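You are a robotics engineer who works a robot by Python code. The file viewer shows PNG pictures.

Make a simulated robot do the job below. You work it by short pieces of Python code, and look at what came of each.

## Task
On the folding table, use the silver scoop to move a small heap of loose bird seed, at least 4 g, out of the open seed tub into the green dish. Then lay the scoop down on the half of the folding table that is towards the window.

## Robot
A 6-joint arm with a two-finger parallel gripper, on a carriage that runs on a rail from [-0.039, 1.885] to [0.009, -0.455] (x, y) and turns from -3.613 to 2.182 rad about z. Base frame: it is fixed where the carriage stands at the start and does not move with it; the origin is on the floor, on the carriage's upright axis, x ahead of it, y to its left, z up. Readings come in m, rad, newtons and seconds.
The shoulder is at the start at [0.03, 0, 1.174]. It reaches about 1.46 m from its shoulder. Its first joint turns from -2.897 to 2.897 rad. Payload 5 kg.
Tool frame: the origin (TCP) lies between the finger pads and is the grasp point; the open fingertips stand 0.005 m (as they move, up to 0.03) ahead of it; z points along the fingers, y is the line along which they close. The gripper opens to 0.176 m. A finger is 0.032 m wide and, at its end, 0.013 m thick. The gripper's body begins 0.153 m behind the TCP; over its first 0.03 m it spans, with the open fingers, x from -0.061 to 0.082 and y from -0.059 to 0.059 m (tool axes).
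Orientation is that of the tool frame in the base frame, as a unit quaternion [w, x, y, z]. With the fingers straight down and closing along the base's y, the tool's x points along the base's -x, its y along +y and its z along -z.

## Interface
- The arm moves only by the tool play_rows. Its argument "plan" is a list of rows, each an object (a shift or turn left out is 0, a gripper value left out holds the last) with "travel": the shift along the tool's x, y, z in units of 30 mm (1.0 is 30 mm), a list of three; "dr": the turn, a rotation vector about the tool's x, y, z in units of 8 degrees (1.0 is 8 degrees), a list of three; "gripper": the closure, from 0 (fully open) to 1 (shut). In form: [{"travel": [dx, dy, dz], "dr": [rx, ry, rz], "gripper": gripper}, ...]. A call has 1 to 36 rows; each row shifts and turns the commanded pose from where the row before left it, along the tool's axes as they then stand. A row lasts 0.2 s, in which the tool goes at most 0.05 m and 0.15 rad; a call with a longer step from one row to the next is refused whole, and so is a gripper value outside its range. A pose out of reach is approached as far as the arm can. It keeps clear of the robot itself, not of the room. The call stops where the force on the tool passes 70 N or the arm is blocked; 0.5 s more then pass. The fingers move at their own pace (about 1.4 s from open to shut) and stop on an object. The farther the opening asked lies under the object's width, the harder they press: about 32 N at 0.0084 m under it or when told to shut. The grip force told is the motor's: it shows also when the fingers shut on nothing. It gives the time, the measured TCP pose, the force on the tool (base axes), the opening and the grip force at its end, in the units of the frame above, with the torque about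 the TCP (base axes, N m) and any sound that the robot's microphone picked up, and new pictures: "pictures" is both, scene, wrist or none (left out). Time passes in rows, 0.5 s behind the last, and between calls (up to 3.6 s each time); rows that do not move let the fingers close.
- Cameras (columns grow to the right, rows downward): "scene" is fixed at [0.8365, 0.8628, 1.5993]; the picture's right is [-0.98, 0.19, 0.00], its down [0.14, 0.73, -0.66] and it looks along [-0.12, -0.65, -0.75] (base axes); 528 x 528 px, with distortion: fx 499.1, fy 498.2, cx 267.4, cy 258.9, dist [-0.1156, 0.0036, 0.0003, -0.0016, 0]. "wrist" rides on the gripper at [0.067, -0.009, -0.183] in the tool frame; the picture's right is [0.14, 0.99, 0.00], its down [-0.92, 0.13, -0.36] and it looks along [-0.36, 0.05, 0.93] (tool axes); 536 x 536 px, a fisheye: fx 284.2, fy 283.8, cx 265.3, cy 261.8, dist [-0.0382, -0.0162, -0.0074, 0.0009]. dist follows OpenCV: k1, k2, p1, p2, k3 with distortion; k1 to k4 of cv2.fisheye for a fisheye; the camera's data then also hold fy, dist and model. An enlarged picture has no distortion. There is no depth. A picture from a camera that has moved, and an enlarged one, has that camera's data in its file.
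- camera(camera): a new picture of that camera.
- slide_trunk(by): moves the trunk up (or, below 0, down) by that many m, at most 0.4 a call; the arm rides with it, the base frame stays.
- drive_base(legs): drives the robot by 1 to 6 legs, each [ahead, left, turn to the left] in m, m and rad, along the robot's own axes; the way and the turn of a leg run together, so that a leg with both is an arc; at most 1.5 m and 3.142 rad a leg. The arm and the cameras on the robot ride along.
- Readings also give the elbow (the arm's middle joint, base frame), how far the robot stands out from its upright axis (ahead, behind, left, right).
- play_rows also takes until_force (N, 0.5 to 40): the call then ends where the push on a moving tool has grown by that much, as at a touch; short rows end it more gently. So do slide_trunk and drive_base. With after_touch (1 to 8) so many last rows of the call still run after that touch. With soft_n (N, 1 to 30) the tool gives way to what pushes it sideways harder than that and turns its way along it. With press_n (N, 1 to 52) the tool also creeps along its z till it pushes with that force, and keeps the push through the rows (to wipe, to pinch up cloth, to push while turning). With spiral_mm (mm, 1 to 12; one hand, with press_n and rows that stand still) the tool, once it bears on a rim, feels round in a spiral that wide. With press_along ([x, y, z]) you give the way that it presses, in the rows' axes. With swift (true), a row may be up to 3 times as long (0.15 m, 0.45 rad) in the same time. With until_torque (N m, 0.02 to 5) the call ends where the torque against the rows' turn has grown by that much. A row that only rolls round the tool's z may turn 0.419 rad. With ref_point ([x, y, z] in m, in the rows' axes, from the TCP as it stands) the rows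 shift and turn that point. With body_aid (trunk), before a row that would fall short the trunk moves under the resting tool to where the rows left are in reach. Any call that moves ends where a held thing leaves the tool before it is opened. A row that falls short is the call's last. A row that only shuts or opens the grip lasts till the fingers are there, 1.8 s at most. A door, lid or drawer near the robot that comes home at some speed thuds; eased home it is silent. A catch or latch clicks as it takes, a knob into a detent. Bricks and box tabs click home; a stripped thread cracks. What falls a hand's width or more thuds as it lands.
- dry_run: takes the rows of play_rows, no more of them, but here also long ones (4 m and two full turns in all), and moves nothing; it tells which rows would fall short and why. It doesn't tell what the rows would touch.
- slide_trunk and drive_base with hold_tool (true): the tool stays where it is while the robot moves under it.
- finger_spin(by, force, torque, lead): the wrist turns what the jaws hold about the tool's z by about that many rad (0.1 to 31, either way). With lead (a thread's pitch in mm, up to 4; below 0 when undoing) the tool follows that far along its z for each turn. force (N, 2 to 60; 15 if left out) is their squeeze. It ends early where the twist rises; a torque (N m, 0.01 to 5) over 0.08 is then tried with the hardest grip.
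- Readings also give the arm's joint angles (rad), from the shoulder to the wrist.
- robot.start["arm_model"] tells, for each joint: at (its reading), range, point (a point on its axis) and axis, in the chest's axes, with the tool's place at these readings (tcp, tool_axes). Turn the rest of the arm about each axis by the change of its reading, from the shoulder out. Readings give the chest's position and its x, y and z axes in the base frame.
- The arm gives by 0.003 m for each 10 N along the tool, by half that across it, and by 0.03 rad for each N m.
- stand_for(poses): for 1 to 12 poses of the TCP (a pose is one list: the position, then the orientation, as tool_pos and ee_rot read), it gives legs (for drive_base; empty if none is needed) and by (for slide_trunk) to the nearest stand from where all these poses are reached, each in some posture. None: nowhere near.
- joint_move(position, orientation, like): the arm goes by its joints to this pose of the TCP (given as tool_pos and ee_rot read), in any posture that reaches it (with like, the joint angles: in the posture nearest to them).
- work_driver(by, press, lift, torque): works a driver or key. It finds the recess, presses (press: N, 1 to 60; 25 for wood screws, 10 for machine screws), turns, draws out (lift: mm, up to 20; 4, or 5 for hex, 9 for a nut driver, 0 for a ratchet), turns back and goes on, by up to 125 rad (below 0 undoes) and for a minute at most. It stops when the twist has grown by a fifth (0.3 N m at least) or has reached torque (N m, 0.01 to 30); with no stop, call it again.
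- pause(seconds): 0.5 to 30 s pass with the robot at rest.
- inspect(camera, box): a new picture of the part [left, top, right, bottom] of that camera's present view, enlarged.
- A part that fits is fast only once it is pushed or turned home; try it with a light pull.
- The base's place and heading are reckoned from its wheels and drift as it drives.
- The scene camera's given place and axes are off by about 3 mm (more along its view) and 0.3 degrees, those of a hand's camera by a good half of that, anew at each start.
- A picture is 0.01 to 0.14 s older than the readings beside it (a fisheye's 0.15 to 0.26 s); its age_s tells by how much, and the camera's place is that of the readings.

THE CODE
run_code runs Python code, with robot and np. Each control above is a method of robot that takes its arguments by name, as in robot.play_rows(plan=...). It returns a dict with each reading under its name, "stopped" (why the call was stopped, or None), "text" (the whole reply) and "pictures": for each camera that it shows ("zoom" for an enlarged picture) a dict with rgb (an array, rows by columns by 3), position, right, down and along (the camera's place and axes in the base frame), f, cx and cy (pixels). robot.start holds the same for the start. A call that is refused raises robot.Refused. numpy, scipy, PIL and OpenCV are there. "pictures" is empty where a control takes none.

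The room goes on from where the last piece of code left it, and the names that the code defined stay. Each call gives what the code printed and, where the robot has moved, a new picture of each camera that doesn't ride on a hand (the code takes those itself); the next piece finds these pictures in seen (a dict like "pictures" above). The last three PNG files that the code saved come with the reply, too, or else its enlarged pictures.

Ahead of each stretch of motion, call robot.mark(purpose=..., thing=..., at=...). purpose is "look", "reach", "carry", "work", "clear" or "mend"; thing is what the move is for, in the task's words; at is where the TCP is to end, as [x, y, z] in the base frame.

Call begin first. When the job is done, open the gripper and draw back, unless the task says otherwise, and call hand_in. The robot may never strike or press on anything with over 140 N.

Request:
begin()

```text
The code runs in /workdir/runs/start0.
time_s: 0.0
tool_pos: [0.7559, -0.0984, 1.0272]
ee_rot: [0.0, 0.0, 1.0, -0.001]
wrist_force: [-0.1, -0.6, 0.2]
torque: [0.0, -0.02, -0.03]
opening: 0.176
finger_force: 0.0
joint angles: [0.134, 0.583, 0.0, 1.859, 0.0, 0.698, -0.134]
elbow: [0.4222, -0.0536, 1.6933]
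trunk travel left (down, up): [-0.141, 0.209]
robot x, y, heading: [0.001, 0.0029, 0.002]
stands out: [0.818, 0.247, 2.118, 0.687]
chest position: [-0.0007, -0.0007, 1.1733]
chest axes: [[1.0, 0.0, 0.0], [0.0, 1.0, 0.0], [0.0, 0.0, 1.0]]
at 0 s; pictures: scene
```

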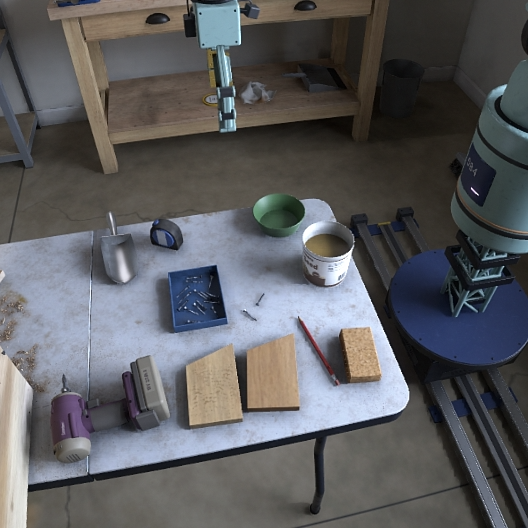

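```python
from PIL import Image
import json
print(robot.start.keys())
print(robot.start['text'])
print(robot.start['arm_model'])
def save(p,name,s=1):
    im=Image.fromarray(np.asarray(p['rgb']).astype(np.uint8))
    if s!=1: im=im.resize((int(im.width*s),int(im.height*s)),Image.LANCZOS)
    im.save(name)
w=robot.camera(camera='wrist'); print(w['text'])
W0=w['pictures']['wrist']
print({k:v for k,v in W0.items() if k!='rgb'})
S0=robot.start['pictures']['scene']
print({k:v for k,v in S0.items() if k!='rgb'})
save(W0,'w0.png',2); save(S0,'s0.png',2)
```

```text
dict_keys(['stopped', 'text', 'time_s', 'tool_pos', 'ee_rot', 'wrist_force', 'torque', 'opening', 'finger_force', 'joint angles', 'elbow', 'trunk travel left (down, up)', 'robot x, y, heading', 'stands out', 'chest position', 'chest axes', 'pictures', 'arm_model'])
time_s: 0.0
tool_pos: [0.7559, -0.0984, 1.0272]
ee_rot: [0.0, 0.0, 1.0, -0.001]
wrist_force: [-0.1, -0.6, 0.2]
torque: [0.0, -0.02, -0.03]
opening: 0.176
finger_force: 0.0
joint angles: [0.134, 0.583, 0.0, 1.859, 0.0, 0.698, -0.134]
elbow: [0.4222, -0.0536, 1.6933]
trunk travel left (down, up): [-0.141, 0.209]
robot x, y, heading: [0.001, 0.0029, 0.002]
stands out: [0.818, 0.247, 2.118, 0.687]
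chest position: [-0.0007, -0.0007, 1.1733]
chest axes: [[1.0, 0.0, 0.0], [0.0, 1.0, 0.0], [0.0, 0.0, 1.0]]
{'at': [0.13474, 0.58346, 0.0, 1.8593, 0.0, 0.69883, -0.13491], 'range': [[-2.86234, 2.86234], [-1.46608, 2.05949], [0.0, 0.0], [0.03491, 2.56563], [-2.86234, 2.86234], [-2.00713, 2.00713], [-3.00197, 3.00197]], 'point': [[0.03, 0.0, -0.178], [0.03, 0.0, 0.0], [0.1364, -0.0144, 0.1626], [0.4218, -0.0531, 0.5174], [0.5519, -0.0708, 0.4311], [0.7559, -0.0984, 0.1862], [0.7559, -0.0984, 0.1162]], 'axis': [[0.0, 0.0, -1.0], [0.1344, 0.9909, 0.0], [0.0, 0.0, 0.0], [0.1344, 0.9909, 0.0], [0.6376, -0.0864, -0.7655], [0.1344, 0.9909, 0.0], [0.0, 0.0, -1.0]], 'slides': [False, False, False, False, False, False, False], 'tcp': [0.7559, -0.0984, -0.1468], 'tool_axes': [[-1.0, -0.0001, 0.0], [-0.0001, 1.0, 0.0], [0.0, 0.0, -1.0]]}
taken
{'position': array([ 0.6886, -0.1079,  1.2108]), 'right': array([-1.374e-01,  9.905e-01,  2.000e-04]), 'down': array([0.9227, 0.1279, 0.3638]), 'along': array([ 0.3604,  0.0502, -0.9314]), 'f': 284.2, 'cx': 265.3, 'cy': 261.8, 'fy': 283.8, 'dist': array([-0.0382, -0.0162, -0.0074,  0.0009]), 'model': 'fisheye', 'age_s': 0.221}
{'position': array([0.8365, 0.8628, 1.5993]), 'right': array([-0.9826,  0.1856,  0.    ]), 'down': array([ 0.1386,  0.7339, -0.6649]), 'along': array([-0.1234, -0.6534, -0.7469]), 'f': 499.1, 'cx': 267.4, 'cy': 258.9, 'fy': 498.2, 'dist': array([-0.1156,  0.0036,  0.0003, -0.0016,  0.    ]), 'model': 'radial', 'age_s': 0.026}
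at 0 s; pictures: w0.png, s0.png
```

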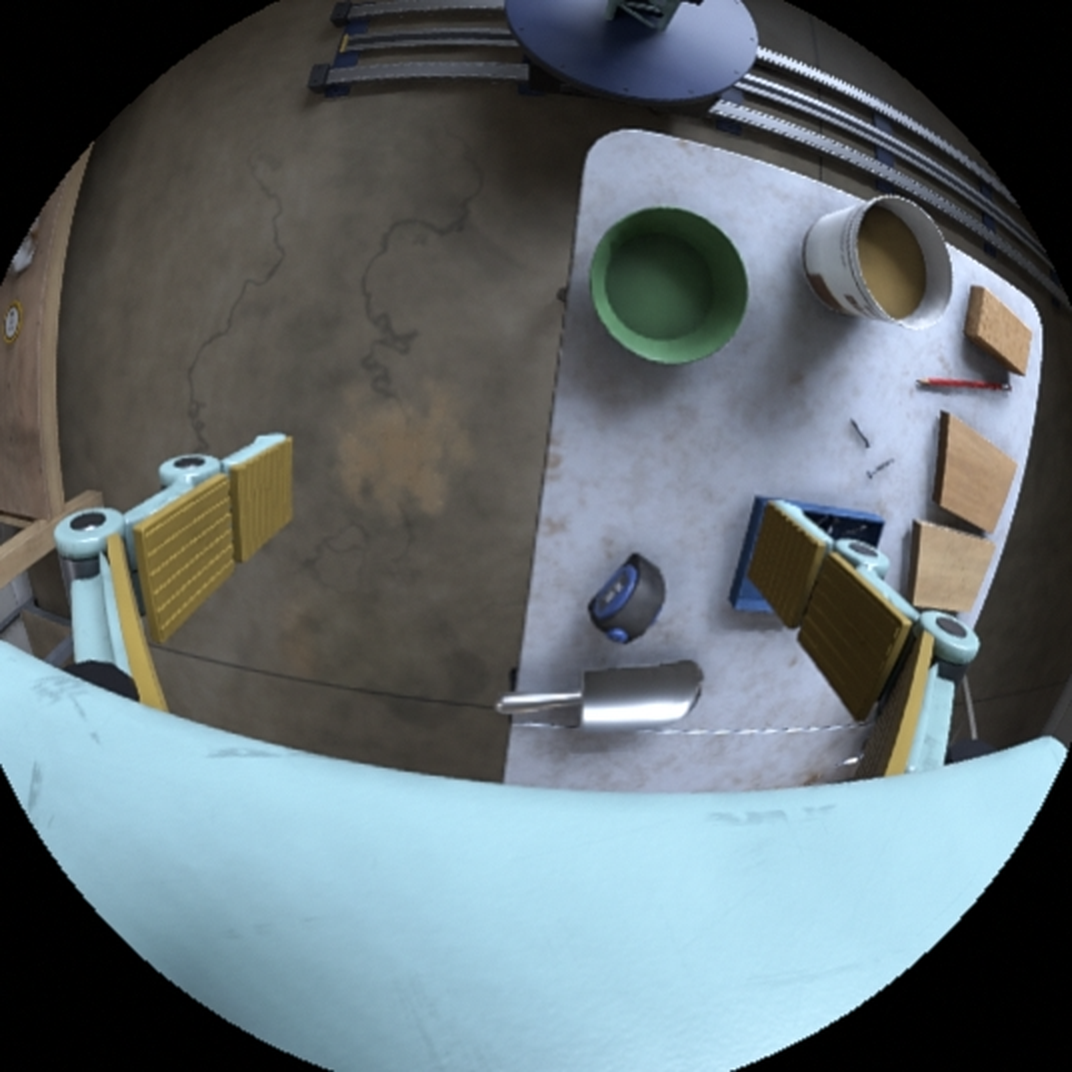

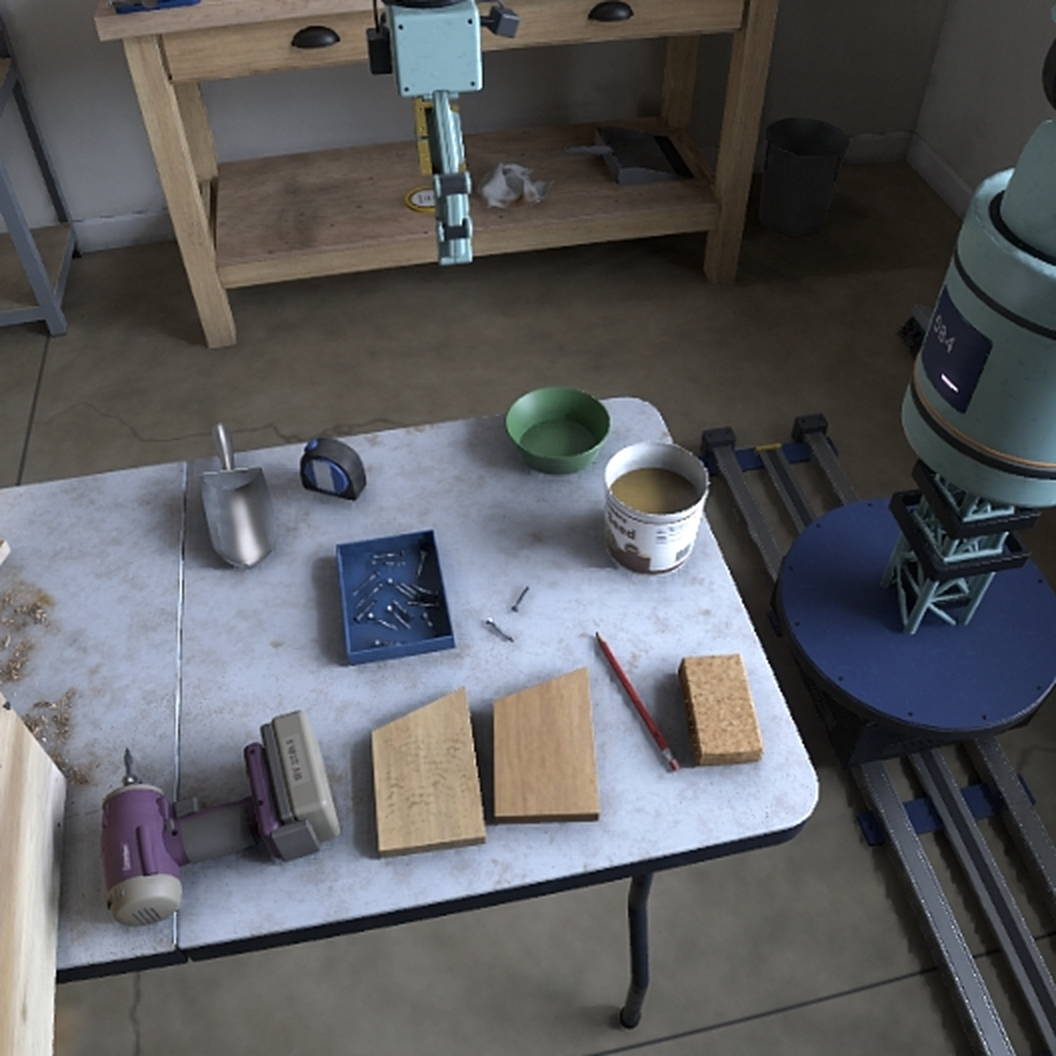

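```python
Z={}
def zoom(cam,box,name,s=1):
    r=robot.inspect(camera=cam,box=box); p=r['pictures']['zoom']; Z[name]=p; save(p,name+'.png',s)
    print(name,p['rgb'].shape,{k:v for k,v in p.items() if k!='rgb'})
    return p
zoom('scene',[70,200,170,300],'s_scoop',2)
zoom('wrist',[240,290,360,410],'w_scoop',2)
zoom('scene',[240,180,360,300],'s_tub',2)
```

```text
s_scoop (528, 528, 3) {'position': array([0.8365, 0.8628, 1.5993]), 'right': array([-0.9826,  0.1856,  0.    ]), 'down': array([ 0.1386,  0.7339, -0.6649]), 'along': array([-0.1234, -0.6534, -0.7469]), 'f': 2550.0, 'cx': 1027.4, 'cy': 310.5, 'age_s': 0.026}
w_scoop (536, 536, 3) {'position': array([ 0.6886, -0.1079,  1.2108]), 'right': array([-1.374e-01,  9.905e-01,  2.000e-04]), 'down': array([0.9227, 0.1279, 0.3638]), 'along': array([ 0.3604,  0.0502, -0.9314]), 'f': 1038.5, 'cx': 115.7, 'cy': -103.9, 'age_s': 0.221}
s_tub (528, 528, 3) {'position': array([0.8365, 0.8628, 1.5993]), 'right': array([-0.9826,  0.1856,  0.    ]), 'down': array([ 0.1386,  0.7339, -0.6649]), 'along': array([-0.1234, -0.6534, -0.7469]), 'f': 2176.8, 'cx': 120.2, 'cy': 347.4, 'age_s': 0.026}
at 0 s; pictures: s_scoop.png, w_scoop.png, s_tub.png
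```

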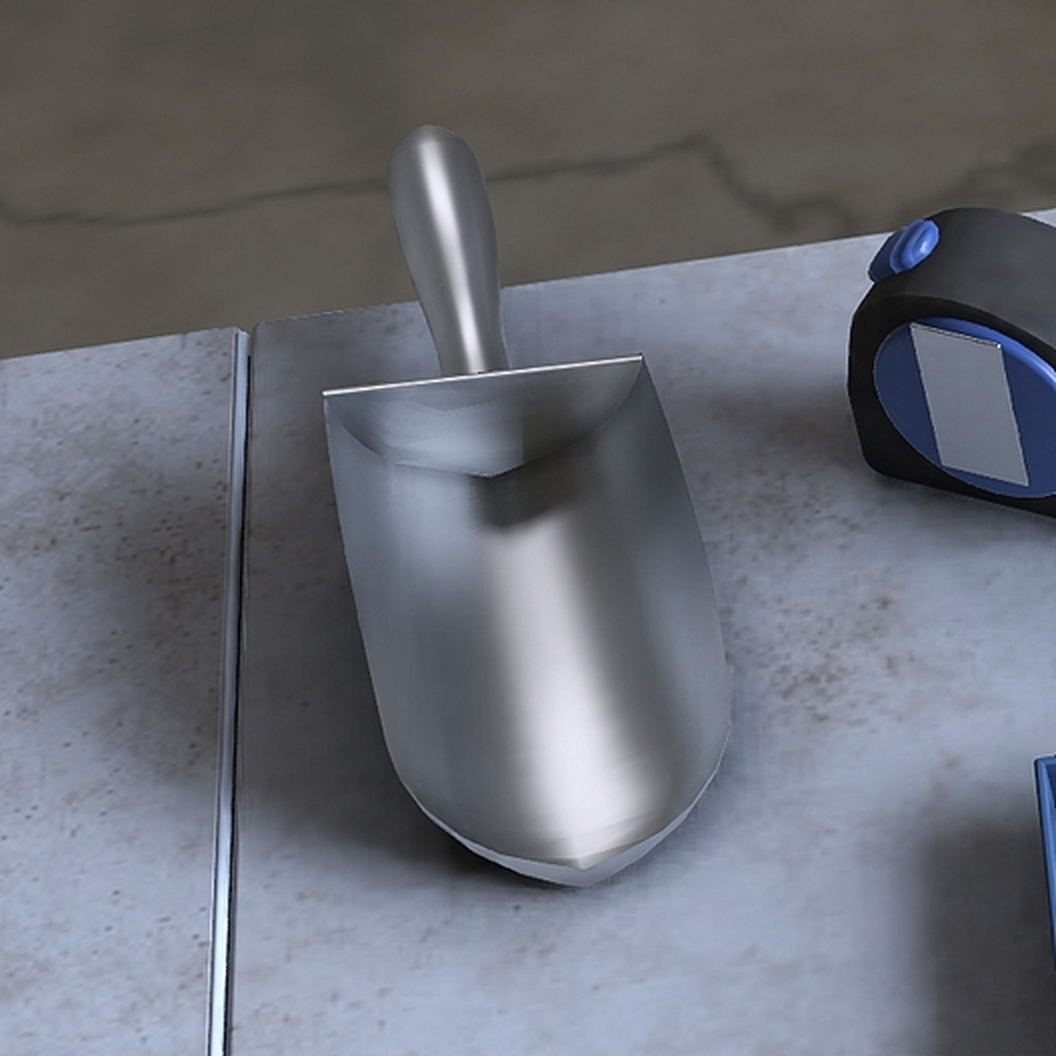

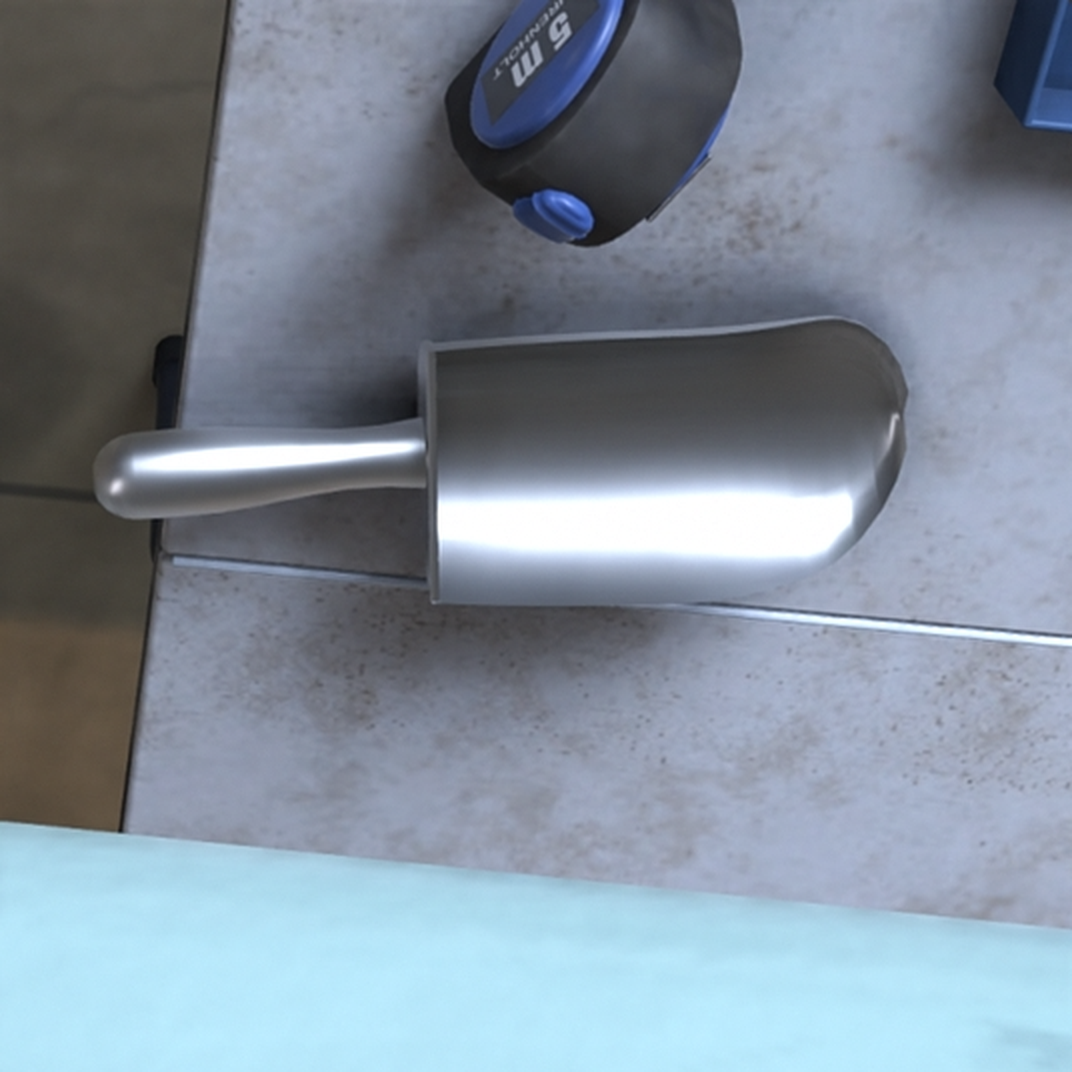

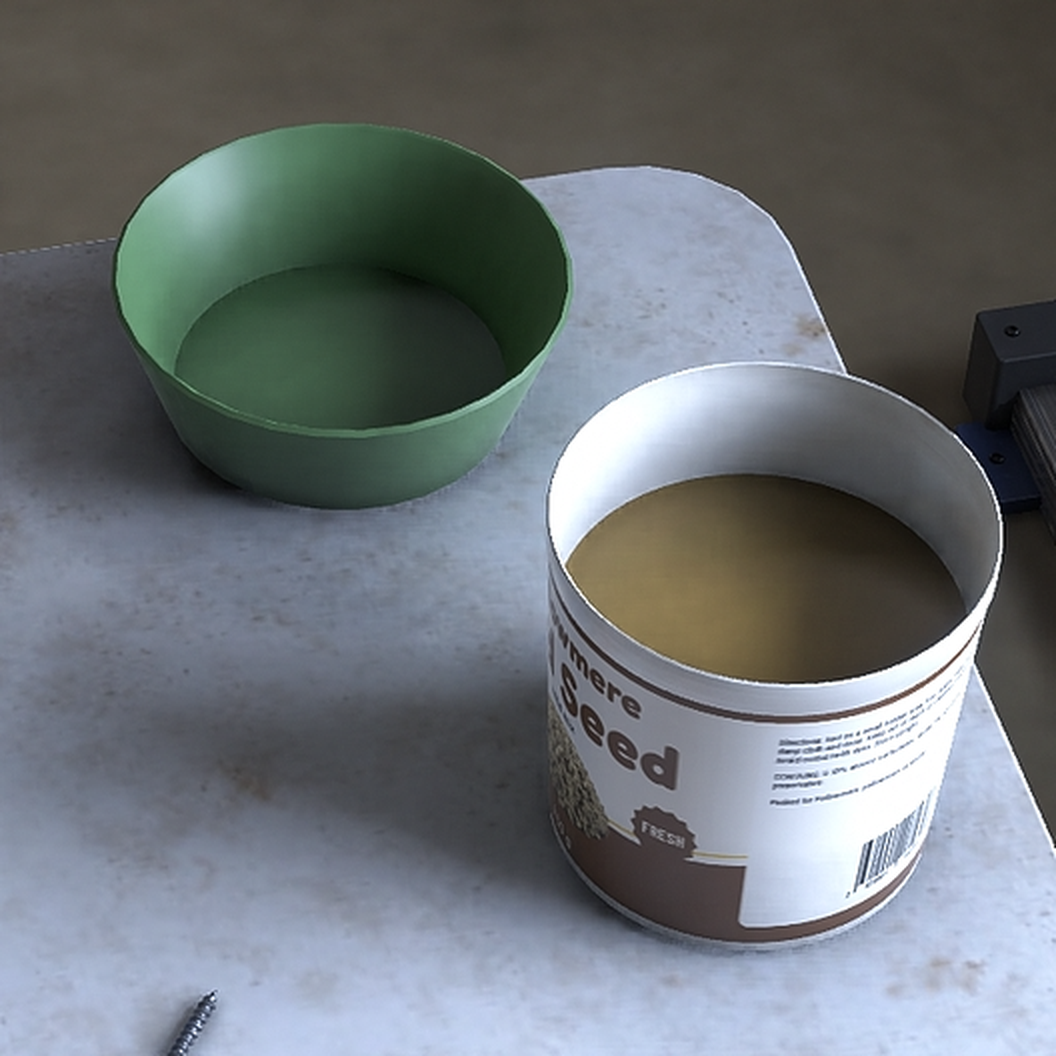

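```python
import cv2
from scipy.spatial.transform import Rotation as Rot
def ray(p,u,v,s=1):
    u=(u+0.5)/s-0.5; v=(v+0.5)/s-0.5
    if 'dist' in p:
        K=np.array([[p['f'],0,p['cx']],[0,p['fy'],p['cy']],[0,0,1]])
        pt=np.array([[[u,v]]],float)
        if p['model']=='fisheye': x,y=cv2.fisheye.undistortPoints(pt,K,np.array(p['dist']))[0,0]
        else: x,y=cv2.undistortPoints(pt,K,np.array(p['dist']))[0,0]
    else:
        x=(u-p['cx'])/p['f']; y=(v-p['cy'])/p['f']
    d=x*np.array(p['right'])+y*np.array(p['down'])+np.array(p['along'])
    return np.array(p['position']),d/np.linalg.norm(d)
def tri(*rays):
    A=np.zeros((3,3));b=np.zeros(3)
    for o,d in rays:
        M=np.eye(3)-np.outer(d,d);A+=M;b+=M@o
    X=np.linalg.solve(A,b)
    return X,[round(float(np.linalg.norm(np.cross(X-o,d))),4) for o,d in rays]
def onz(r,z):
    o,d=r; return o+d*(z-o[2])/d[2]
def proj(p,X,s=1):
    X=np.atleast_2d(X)-np.array(p['position'])
    c=np.stack([X@np.array(p['right']),X@np.array(p['down']),X@np.array(p['along'])],1)
    if 'dist' in p:
        K=np.array([[p['f'],0,p['cx']],[0,p['fy'],p['cy']],[0,0,1]])
        if p['model']=='fisheye': uv=cv2.fisheye.projectPoints(c[None],np.zeros(3),np.zeros(3),K,np.array(p['dist']))[0][0]
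        else: uv=cv2.projectPoints(c,np.zeros(3),np.zeros(3),K,np.array(p['dist']))[0][:,0]
    else: uv=c[:,:2]/c[:,2:]*p['f']+[p['cx'],p['cy']]
    return (uv+0.5)*s-0.5
np.set_printoptions(precision=4,suppress=True)
a,b=Z['s_scoop'],Z['w_scoop']
for n,p,q in [('back corner +x',(324,393),(434,602)),('back corner -x',(641,355),(432,350)),('tip',(582,866),(904,413)),('seam/edge',(243,331),(168,558)),('handle end',(430,135),(100,476))]:
    print(n,tri(ray(a,*p,2),ray(b,*q,2)))
zoom('wrist',[285,90,385,190],'w_dish',2)
zoom('wrist',[390,85,490,185],'w_tub',2)
zoom('scene',[290,205,370,295],'s_tub2',2)
```

```text
back corner +x (array([1.0731, 0.0006, 0.7769]), [0.003, 0.003])
back corner -x (array([ 1.0049, -0.011 ,  0.7638]), [0.0022, 0.0022])
tip (array([1.0217, 0.124 , 0.7445]), [0.0019, 0.0019])
seam/edge (array([ 1.1045, -0.0672,  0.7359]), [0.003, 0.003])
handle end (array([ 1.053 , -0.0912,  0.768 ]), [0.0021, 0.0021])
w_dish (536, 536, 3) {'position': array([ 0.6886, -0.1079,  1.2108]), 'right': array([-0.1374,  0.9905,  0.0002]), 'down': array([0.9227, 0.1279, 0.3638]), 'along': array([ 0.3604,  0.0502, -0.9314]), 'f': 1031.7, 'cx': -48.4, 'cy': 803.8, 'age_s': 0.221}
w_tub (536, 536, 3) {'position': array([ 0.6886, -0.1079,  1.2108]), 'right': array([-0.1374,  0.9905,  0.0002]), 'down': array([0.9227, 0.1279, 0.3638]), 'along': array([ 0.3604,  0.0502, -0.9314]), 'f': 520.0, 'cx': -254.6, 'cy': 657.6, 'age_s': 0.221}
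s_tub2 (528, 528, 3) {'position': array([0.8365, 0.8628, 1.5993]), 'right': array([-0.9826,  0.1856,  0.    ]), 'down': array([ 0.1386,  0.7339, -0.6649]), 'along': array([-0.1234, -0.6534, -0.7469]), 'f': 2900.9, 'cx': -102.1, 'cy': 316.2, 'age_s': 0.026}
at 0 s; pictures: w_dish.png, w_tub.png, s_tub2.png
```

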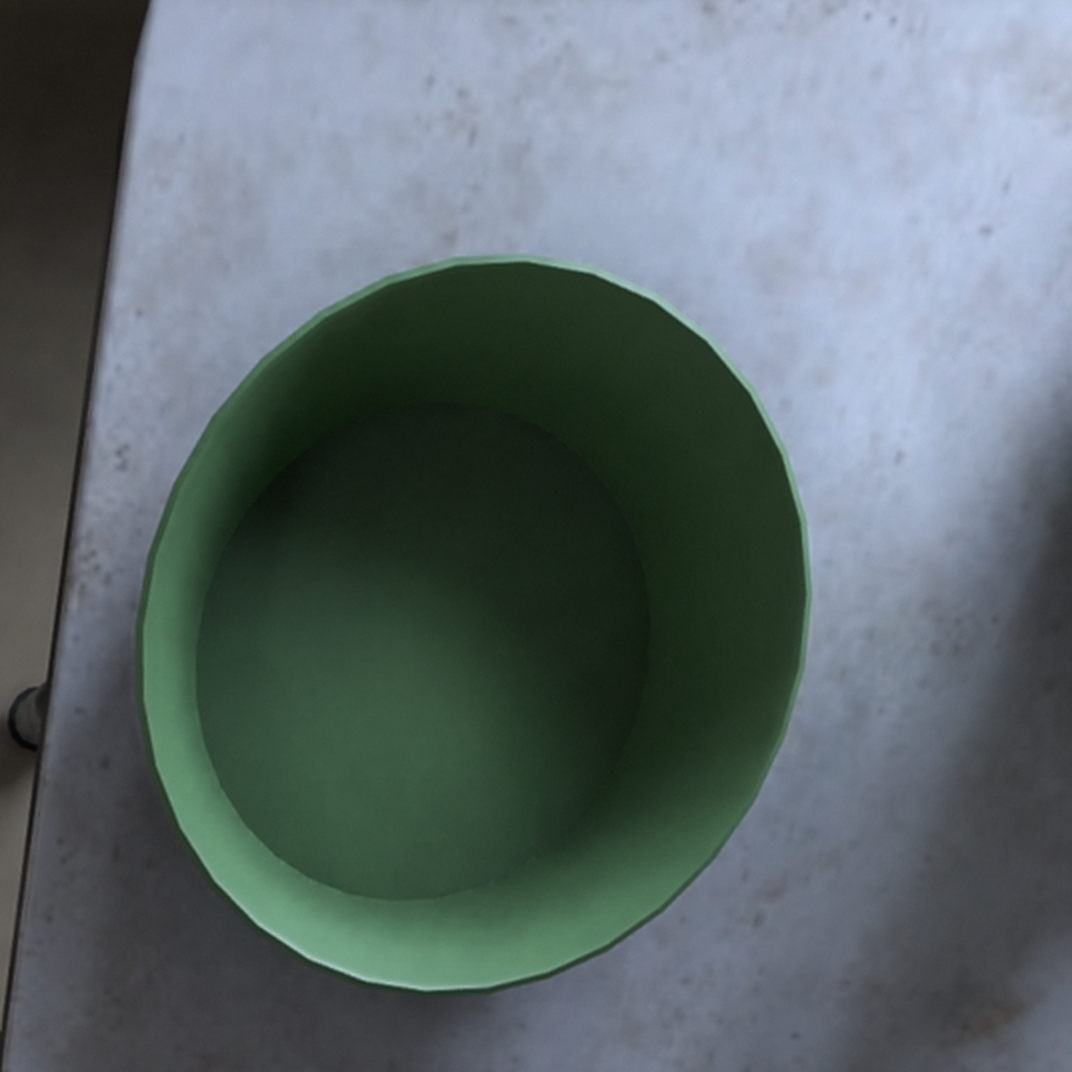

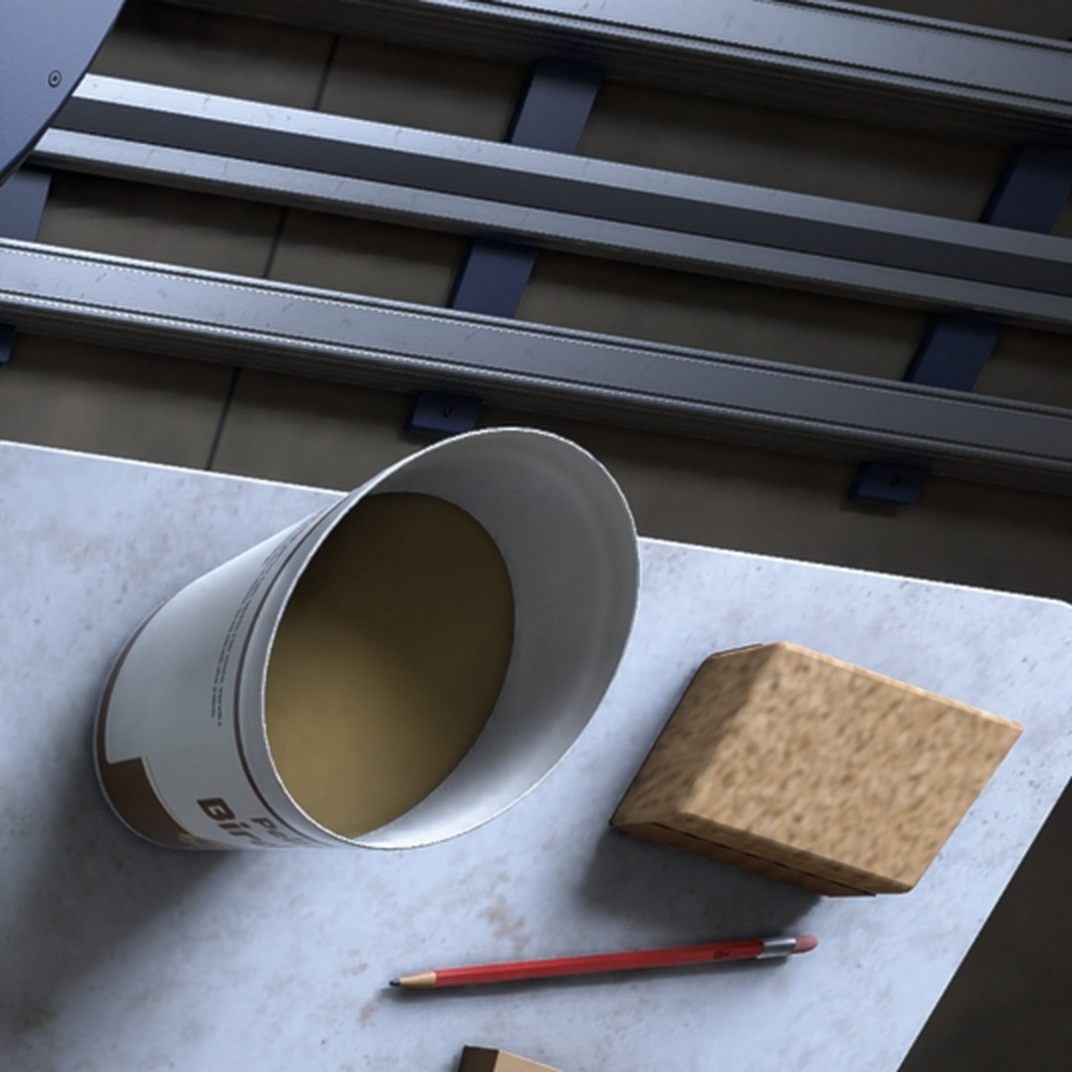

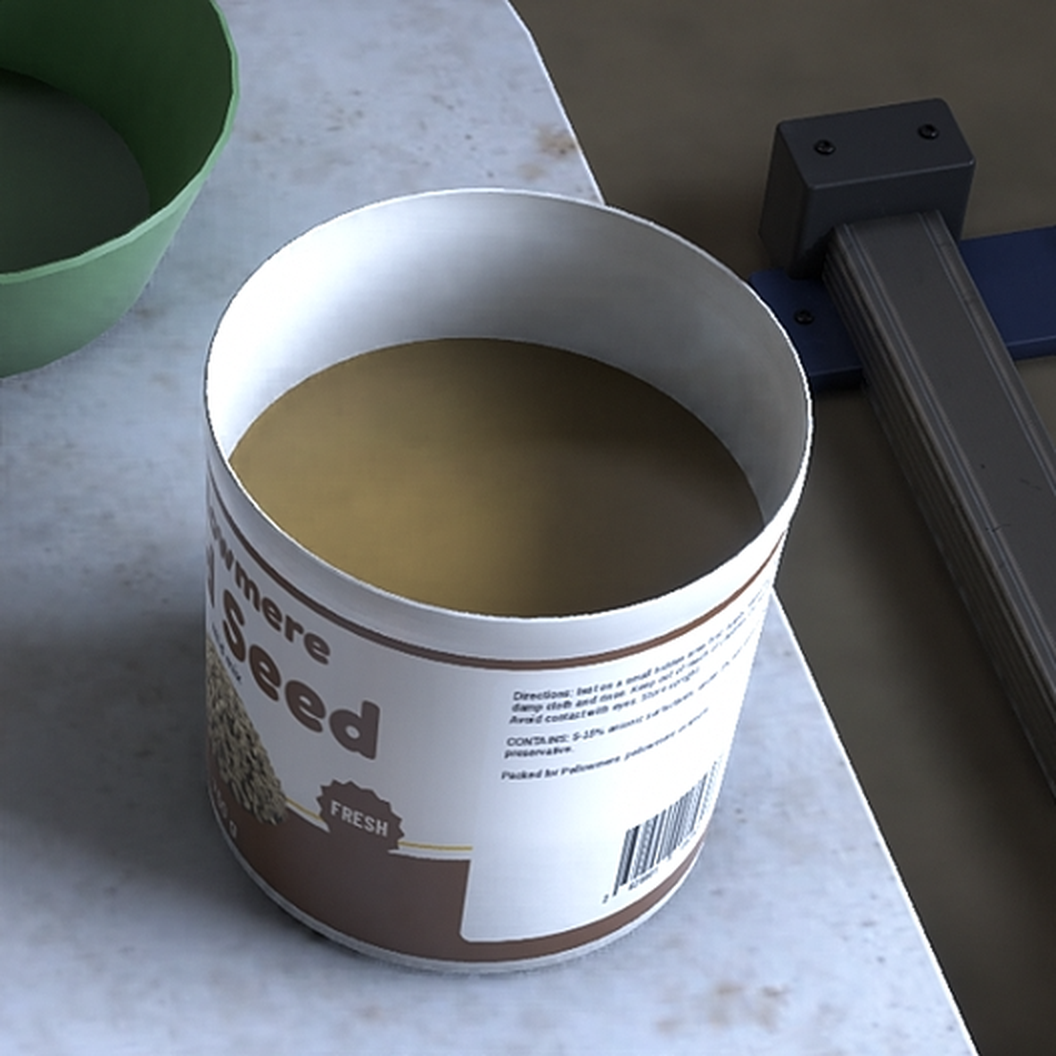

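```python
from scipy.optimize import least_squares
def fitc(obs,x0,fix=None):
    def f(x):
        r=[]
        for p,pts in obs:
            for u in pts:
                P=onz(ray(p,*u,2),x[2]); r.append(np.hypot(*(P[:2]-x[:2]))-x[3])
        if fix:
            for k,v in fix.items(): r.append(10*(x[k]-v))
        return r
    s=least_squares(f,x0); return s.x,np.abs(s.fun).max()
st=[(205,385),(240,285),(330,215),(480,187),(605,205),(750,285),(812,420),(765,535),(650,601),(530,616),(400,597),(270,520)]
wt=[(515,427),(600,462),(638,560),(610,680),(530,790),(390,849),(300,810),(262,700),(290,585),(350,495),(430,446)]
print('tub rim',fitc([(Z['s_tub2'],st),(Z['w_tub'],wt)],[.55,.2,.85,.055]))
ss=[(230,455),(300,381),(400,343),(480,338),(600,360),(700,420),(760,510)]
ws=[(375,494),(440,497),(495,545),(515,620),(495,710),(440,785),(355,838)]
print('seed',fitc([(Z['s_tub2'],ss),(Z['w_tub'],ws)],[.55,.2,.82,.055]))
sb=[(230,855),(300,925),(400,965),(480,973),(570,958),(650,915),(700,855)]
wb=[(94,740),(105,680),(140,620),(105,800),(150,842)]
print('tub bottom',fitc([(Z['s_tub2'],sb),(Z['w_tub'],wb)],[.55,.2,.74,.055]))
sd=[(113,280),(145,198),(230,142),(340,123),(450,143),(530,190),(572,275),(545,355),(450,418),(335,437),(220,416),(140,350)]
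wd=[(520,254),(660,298),(760,400),(811,590),(760,795),(620,942),(450,992),(300,955),(180,825),(136,640),(175,485),(330,308)]
print('dish rim',fitc([(Z['s_tub'],sd),(Z['w_dish'],wd)],[.65,.0,.79,.065]))
sf=[(176,365),(215,302),(300,267),(380,267),(460,300),(505,365)]
wf=[(196,660),(235,525),(330,437),(440,404),(560,440),(650,620),(400,899),(280,862),(215,770)]
print('dish floor',fitc([(Z['s_tub'],sf),(Z['w_dish'],wf)],[.65,.0,.74,.05]))
print('pencil tip',tri(ray(Z['w_tub'],390,984,2),ray(S0,597,632,2)))
print('stain',tri(ray(Z['w_dish'],985,1020,2),ray(Z['s_tub'],235,773,2)))
for n,u in [('seam far',(185,462)),('seam near',(178,948)),('edge far',(600,400)),('corner',(660,410)),('right',(790,690)),('near',(700,850)),('near2',(300,928)),('far left',(0,489))]:
    print(n,onz(ray(S0,*u,2),0.738))
zoom('wrist',[0,200,110,340],'w_l',2)
zoom('wrist',[440,200,536,400],'w_r',2)
zoom('scene',[0,230,150,528],'s_l',2)
```

```text
tub rim (array([0.5752, 0.1687, 0.8435, 0.0544]), np.float64(0.0016796788631823628))
seed (array([0.5759, 0.1695, 0.8072, 0.0512]), np.float64(0.0013945252513865997))
tub bottom (array([0.5758, 0.1694, 0.7403, 0.0506]), np.float64(0.001137093700362711))
dish rim (array([ 0.6453, -0.004 ,  0.7776,  0.0636]), np.float64(0.0014425303464026679))
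dish floor (array([ 0.6456, -0.0045,  0.7378,  0.0471]), np.float64(0.0017834601280333484))
pencil tip (array([0.6629, 0.2808, 0.7409]), [0.0021, 0.0021])
stain (array([0.7005, 0.1356, 0.7378]), [0.0003, 0.0003])
seam far [ 1.1015 -0.0626  0.738 ]
seam near [1.0867 0.5383 0.738 ]
edge far [ 0.5737 -0.0771  0.738 ]
corner [ 0.5022 -0.0443  0.738 ]
right [0.484  0.3862 0.738 ]
near [0.6224 0.5316 0.738 ]
near2 [0.9811 0.5372 0.738 ]
far left [ 1.3309 -0.0602  0.738 ]
w_l (536, 536, 3) {'position': array([ 0.6886, -0.1079,  1.2108]), 'right': array([-0.1374,  0.9905,  0.0002]), 'down': array([0.9227, 0.1279, 0.3638]), 'along': array([ 0.3604,  0.0502, -0.9314]), 'f': 516.1, 'cx': 855.2, 'cy': 238.3, 'age_s': 0.221}
w_r (536, 536, 3) {'position': array([ 0.6886, -0.1079,  1.2108]), 'right': array([-0.1374,  0.9905,  0.0002]), 'down': array([0.9227, 0.1279, 0.3638]), 'along': array([ 0.3604,  0.0502, -0.9314]), 'f': 211.5, 'cx': 82.3, 'cy': 82.3, 'age_s': 0.221}
s_l (528, 528, 3) {'position': array([0.8365, 0.8628, 1.5993]), 'right': array([-0.9826,  0.1856,  0.    ]), 'down': array([ 0.1386,  0.7339, -0.6649]), 'along': array([-0.1234, -0.6534, -0.7469]), 'f': 820.7, 'cx': 485.0, 'cy': 49.3, 'age_s': 0.026}
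at 0 s; pictures: w_l.png, w_r.png, s_l.png
```

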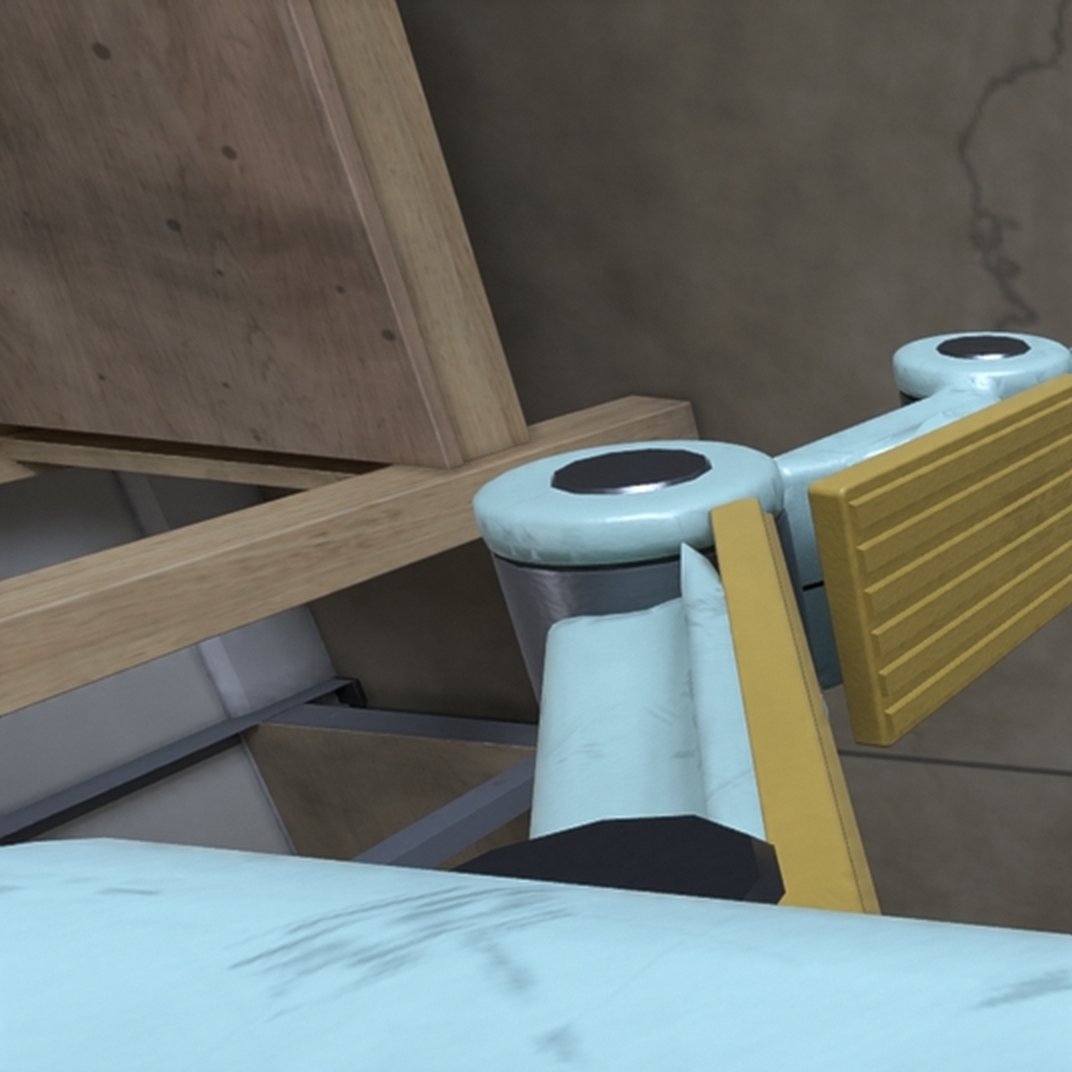

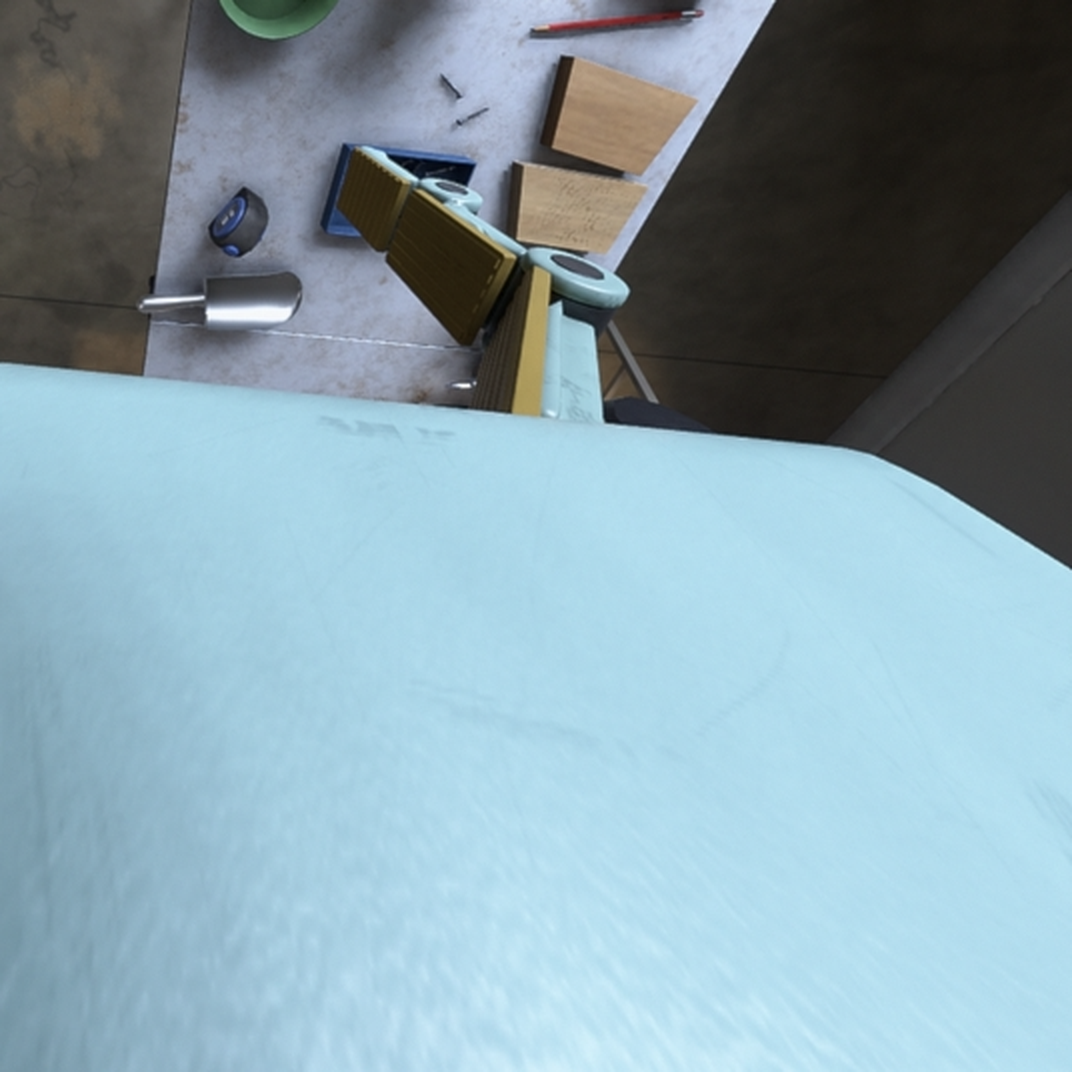

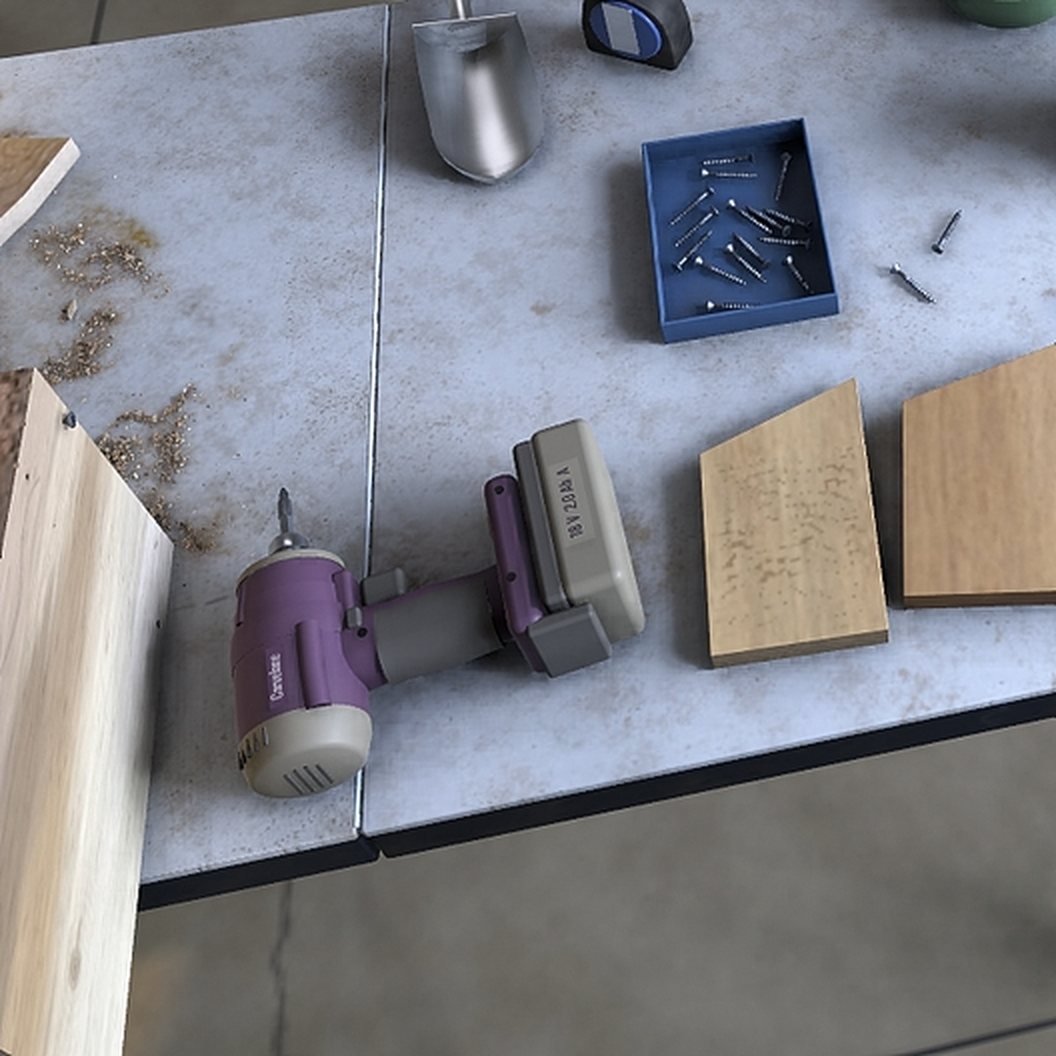

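```python
print('room corner',onz(ray(S0,908,162,2),0),'wall',onz(ray(S0,965,215,2),0), onz(ray(S0,100,250,2),0))
print('+y wall',onz(ray(Z['w_r'],830,440,2),0),onz(ray(Z['w_r'],1060,205,2),0))
print('end ctr',tri(ray(a,433,168,2),ray(b,135,476,2)))
# handle axis by plane intersection
def plane(p,u1,u2,s=2):
    o,d1=ray(p,*u1,s);_,d2=ray(p,*u2,s);n=np.cross(d1,d2);return o,n/np.linalg.norm(n)
def hit(r,pl):
    o,d=r;return o+d*((pl[0]-o)@pl[1])/(d@pl[1])
pl=plane(a,(433,168),(474,372))
for u in [(135,476),(200,472),(300,463),(420,453)]:
    X=hit(ray(b,*u,2),pl); print(X, 'mm/px',((X-b['position'])@b['along'])/b['f']/2*1000)
for n,u in [('tape1',(303,487)),('tape2',(358,500)),('tray1',(349,667)),('tray2',(455,648)),('screw1',(520,600)),('screw2',(498,630)),('cork',(700,765))]:
    print(n,onz(ray(S0,*u,2),0.738))
for n,u in [('tray3',(335,545)),('tray4',(433,531))]:
    print(n,onz(ray(S0,*u,2),0.763))
print('tape button',tri(ray(a,915,245,2),ray(b,560,215,2)))
zoom('scene',[85,205,150,290],'s_scoop2',2)
zoom('scene',[170,0,290,140],'s_grip',2)
zoom('wrist',[243,320,303,380],'w_handle',2)
```

```text
room corner [-0.9369 -1.8634  0.    ] wall [-0.9698 -1.5268  0.    ] [ 1.6323 -1.8137  0.    ]
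+y wall [1.9855 2.8382 0.    ] [0.9003 2.8058 0.    ]
end ctr (array([ 1.0529, -0.0819,  0.766 ]), [0.0025, 0.0025])
[ 1.0507 -0.083   0.7723] mm/px 0.26008809727391424
[ 1.0484 -0.0663  0.7708] mm/px 0.2607307724195041
[ 1.0447 -0.0404  0.7673] mm/px 0.2623056468800896
[ 1.0403 -0.0089  0.7634] mm/px 0.2640551356709842
tape1 [0.9577 0.0085 0.738 ]
tape2 [0.894  0.0421 0.738 ]
tray1 [0.9197 0.2748 0.738 ]
tray2 [0.8095 0.2712 0.738 ]
screw1 [0.7323 0.2223 0.738 ]
screw2 [0.762  0.2569 0.738 ]
cork [0.5981 0.449  0.738 ]
tray3 [0.9221 0.129  0.763 ]
tray4 [0.8134 0.1287 0.763 ]
tape button (array([0.9373, 0.0038, 0.801 ]), [0.0026, 0.0026])
s_scoop2 (528, 528, 3) {'position': array([0.8365, 0.8628, 1.5993]), 'right': array([-0.9826,  0.1856,  0.    ]), 'down': array([ 0.1386,  0.7339, -0.6649]), 'along': array([-0.1234, -0.6534, -0.7469]), 'f': 3048.9, 'cx': 1190.2, 'cy': 335.1, 'age_s': 0.026}
s_grip (528, 528, 3) {'position': array([0.8365, 0.8628, 1.5993]), 'right': array([-0.9826,  0.1856,  0.    ]), 'down': array([ 0.1386,  0.7339, -0.6649]), 'along': array([-0.1234, -0.6534, -0.7469]), 'f': 1761.9, 'cx': 400.2, 'cy': 951.4, 'age_s': 0.026}
w_handle (536, 536, 3) {'position': array([ 0.6886, -0.1079,  1.2108]), 'right': array([-0.1374,  0.9905,  0.0002]), 'down': array([0.9227, 0.1279, 0.3638]), 'along': array([ 0.3604,  0.0502, -0.9314]), 'f': 1999.5, 'cx': 208.8, 'cy': -390.0, 'age_s': 0.221}
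at 0 s; pictures: s_scoop2.png, s_grip.png, w_handle.png
```

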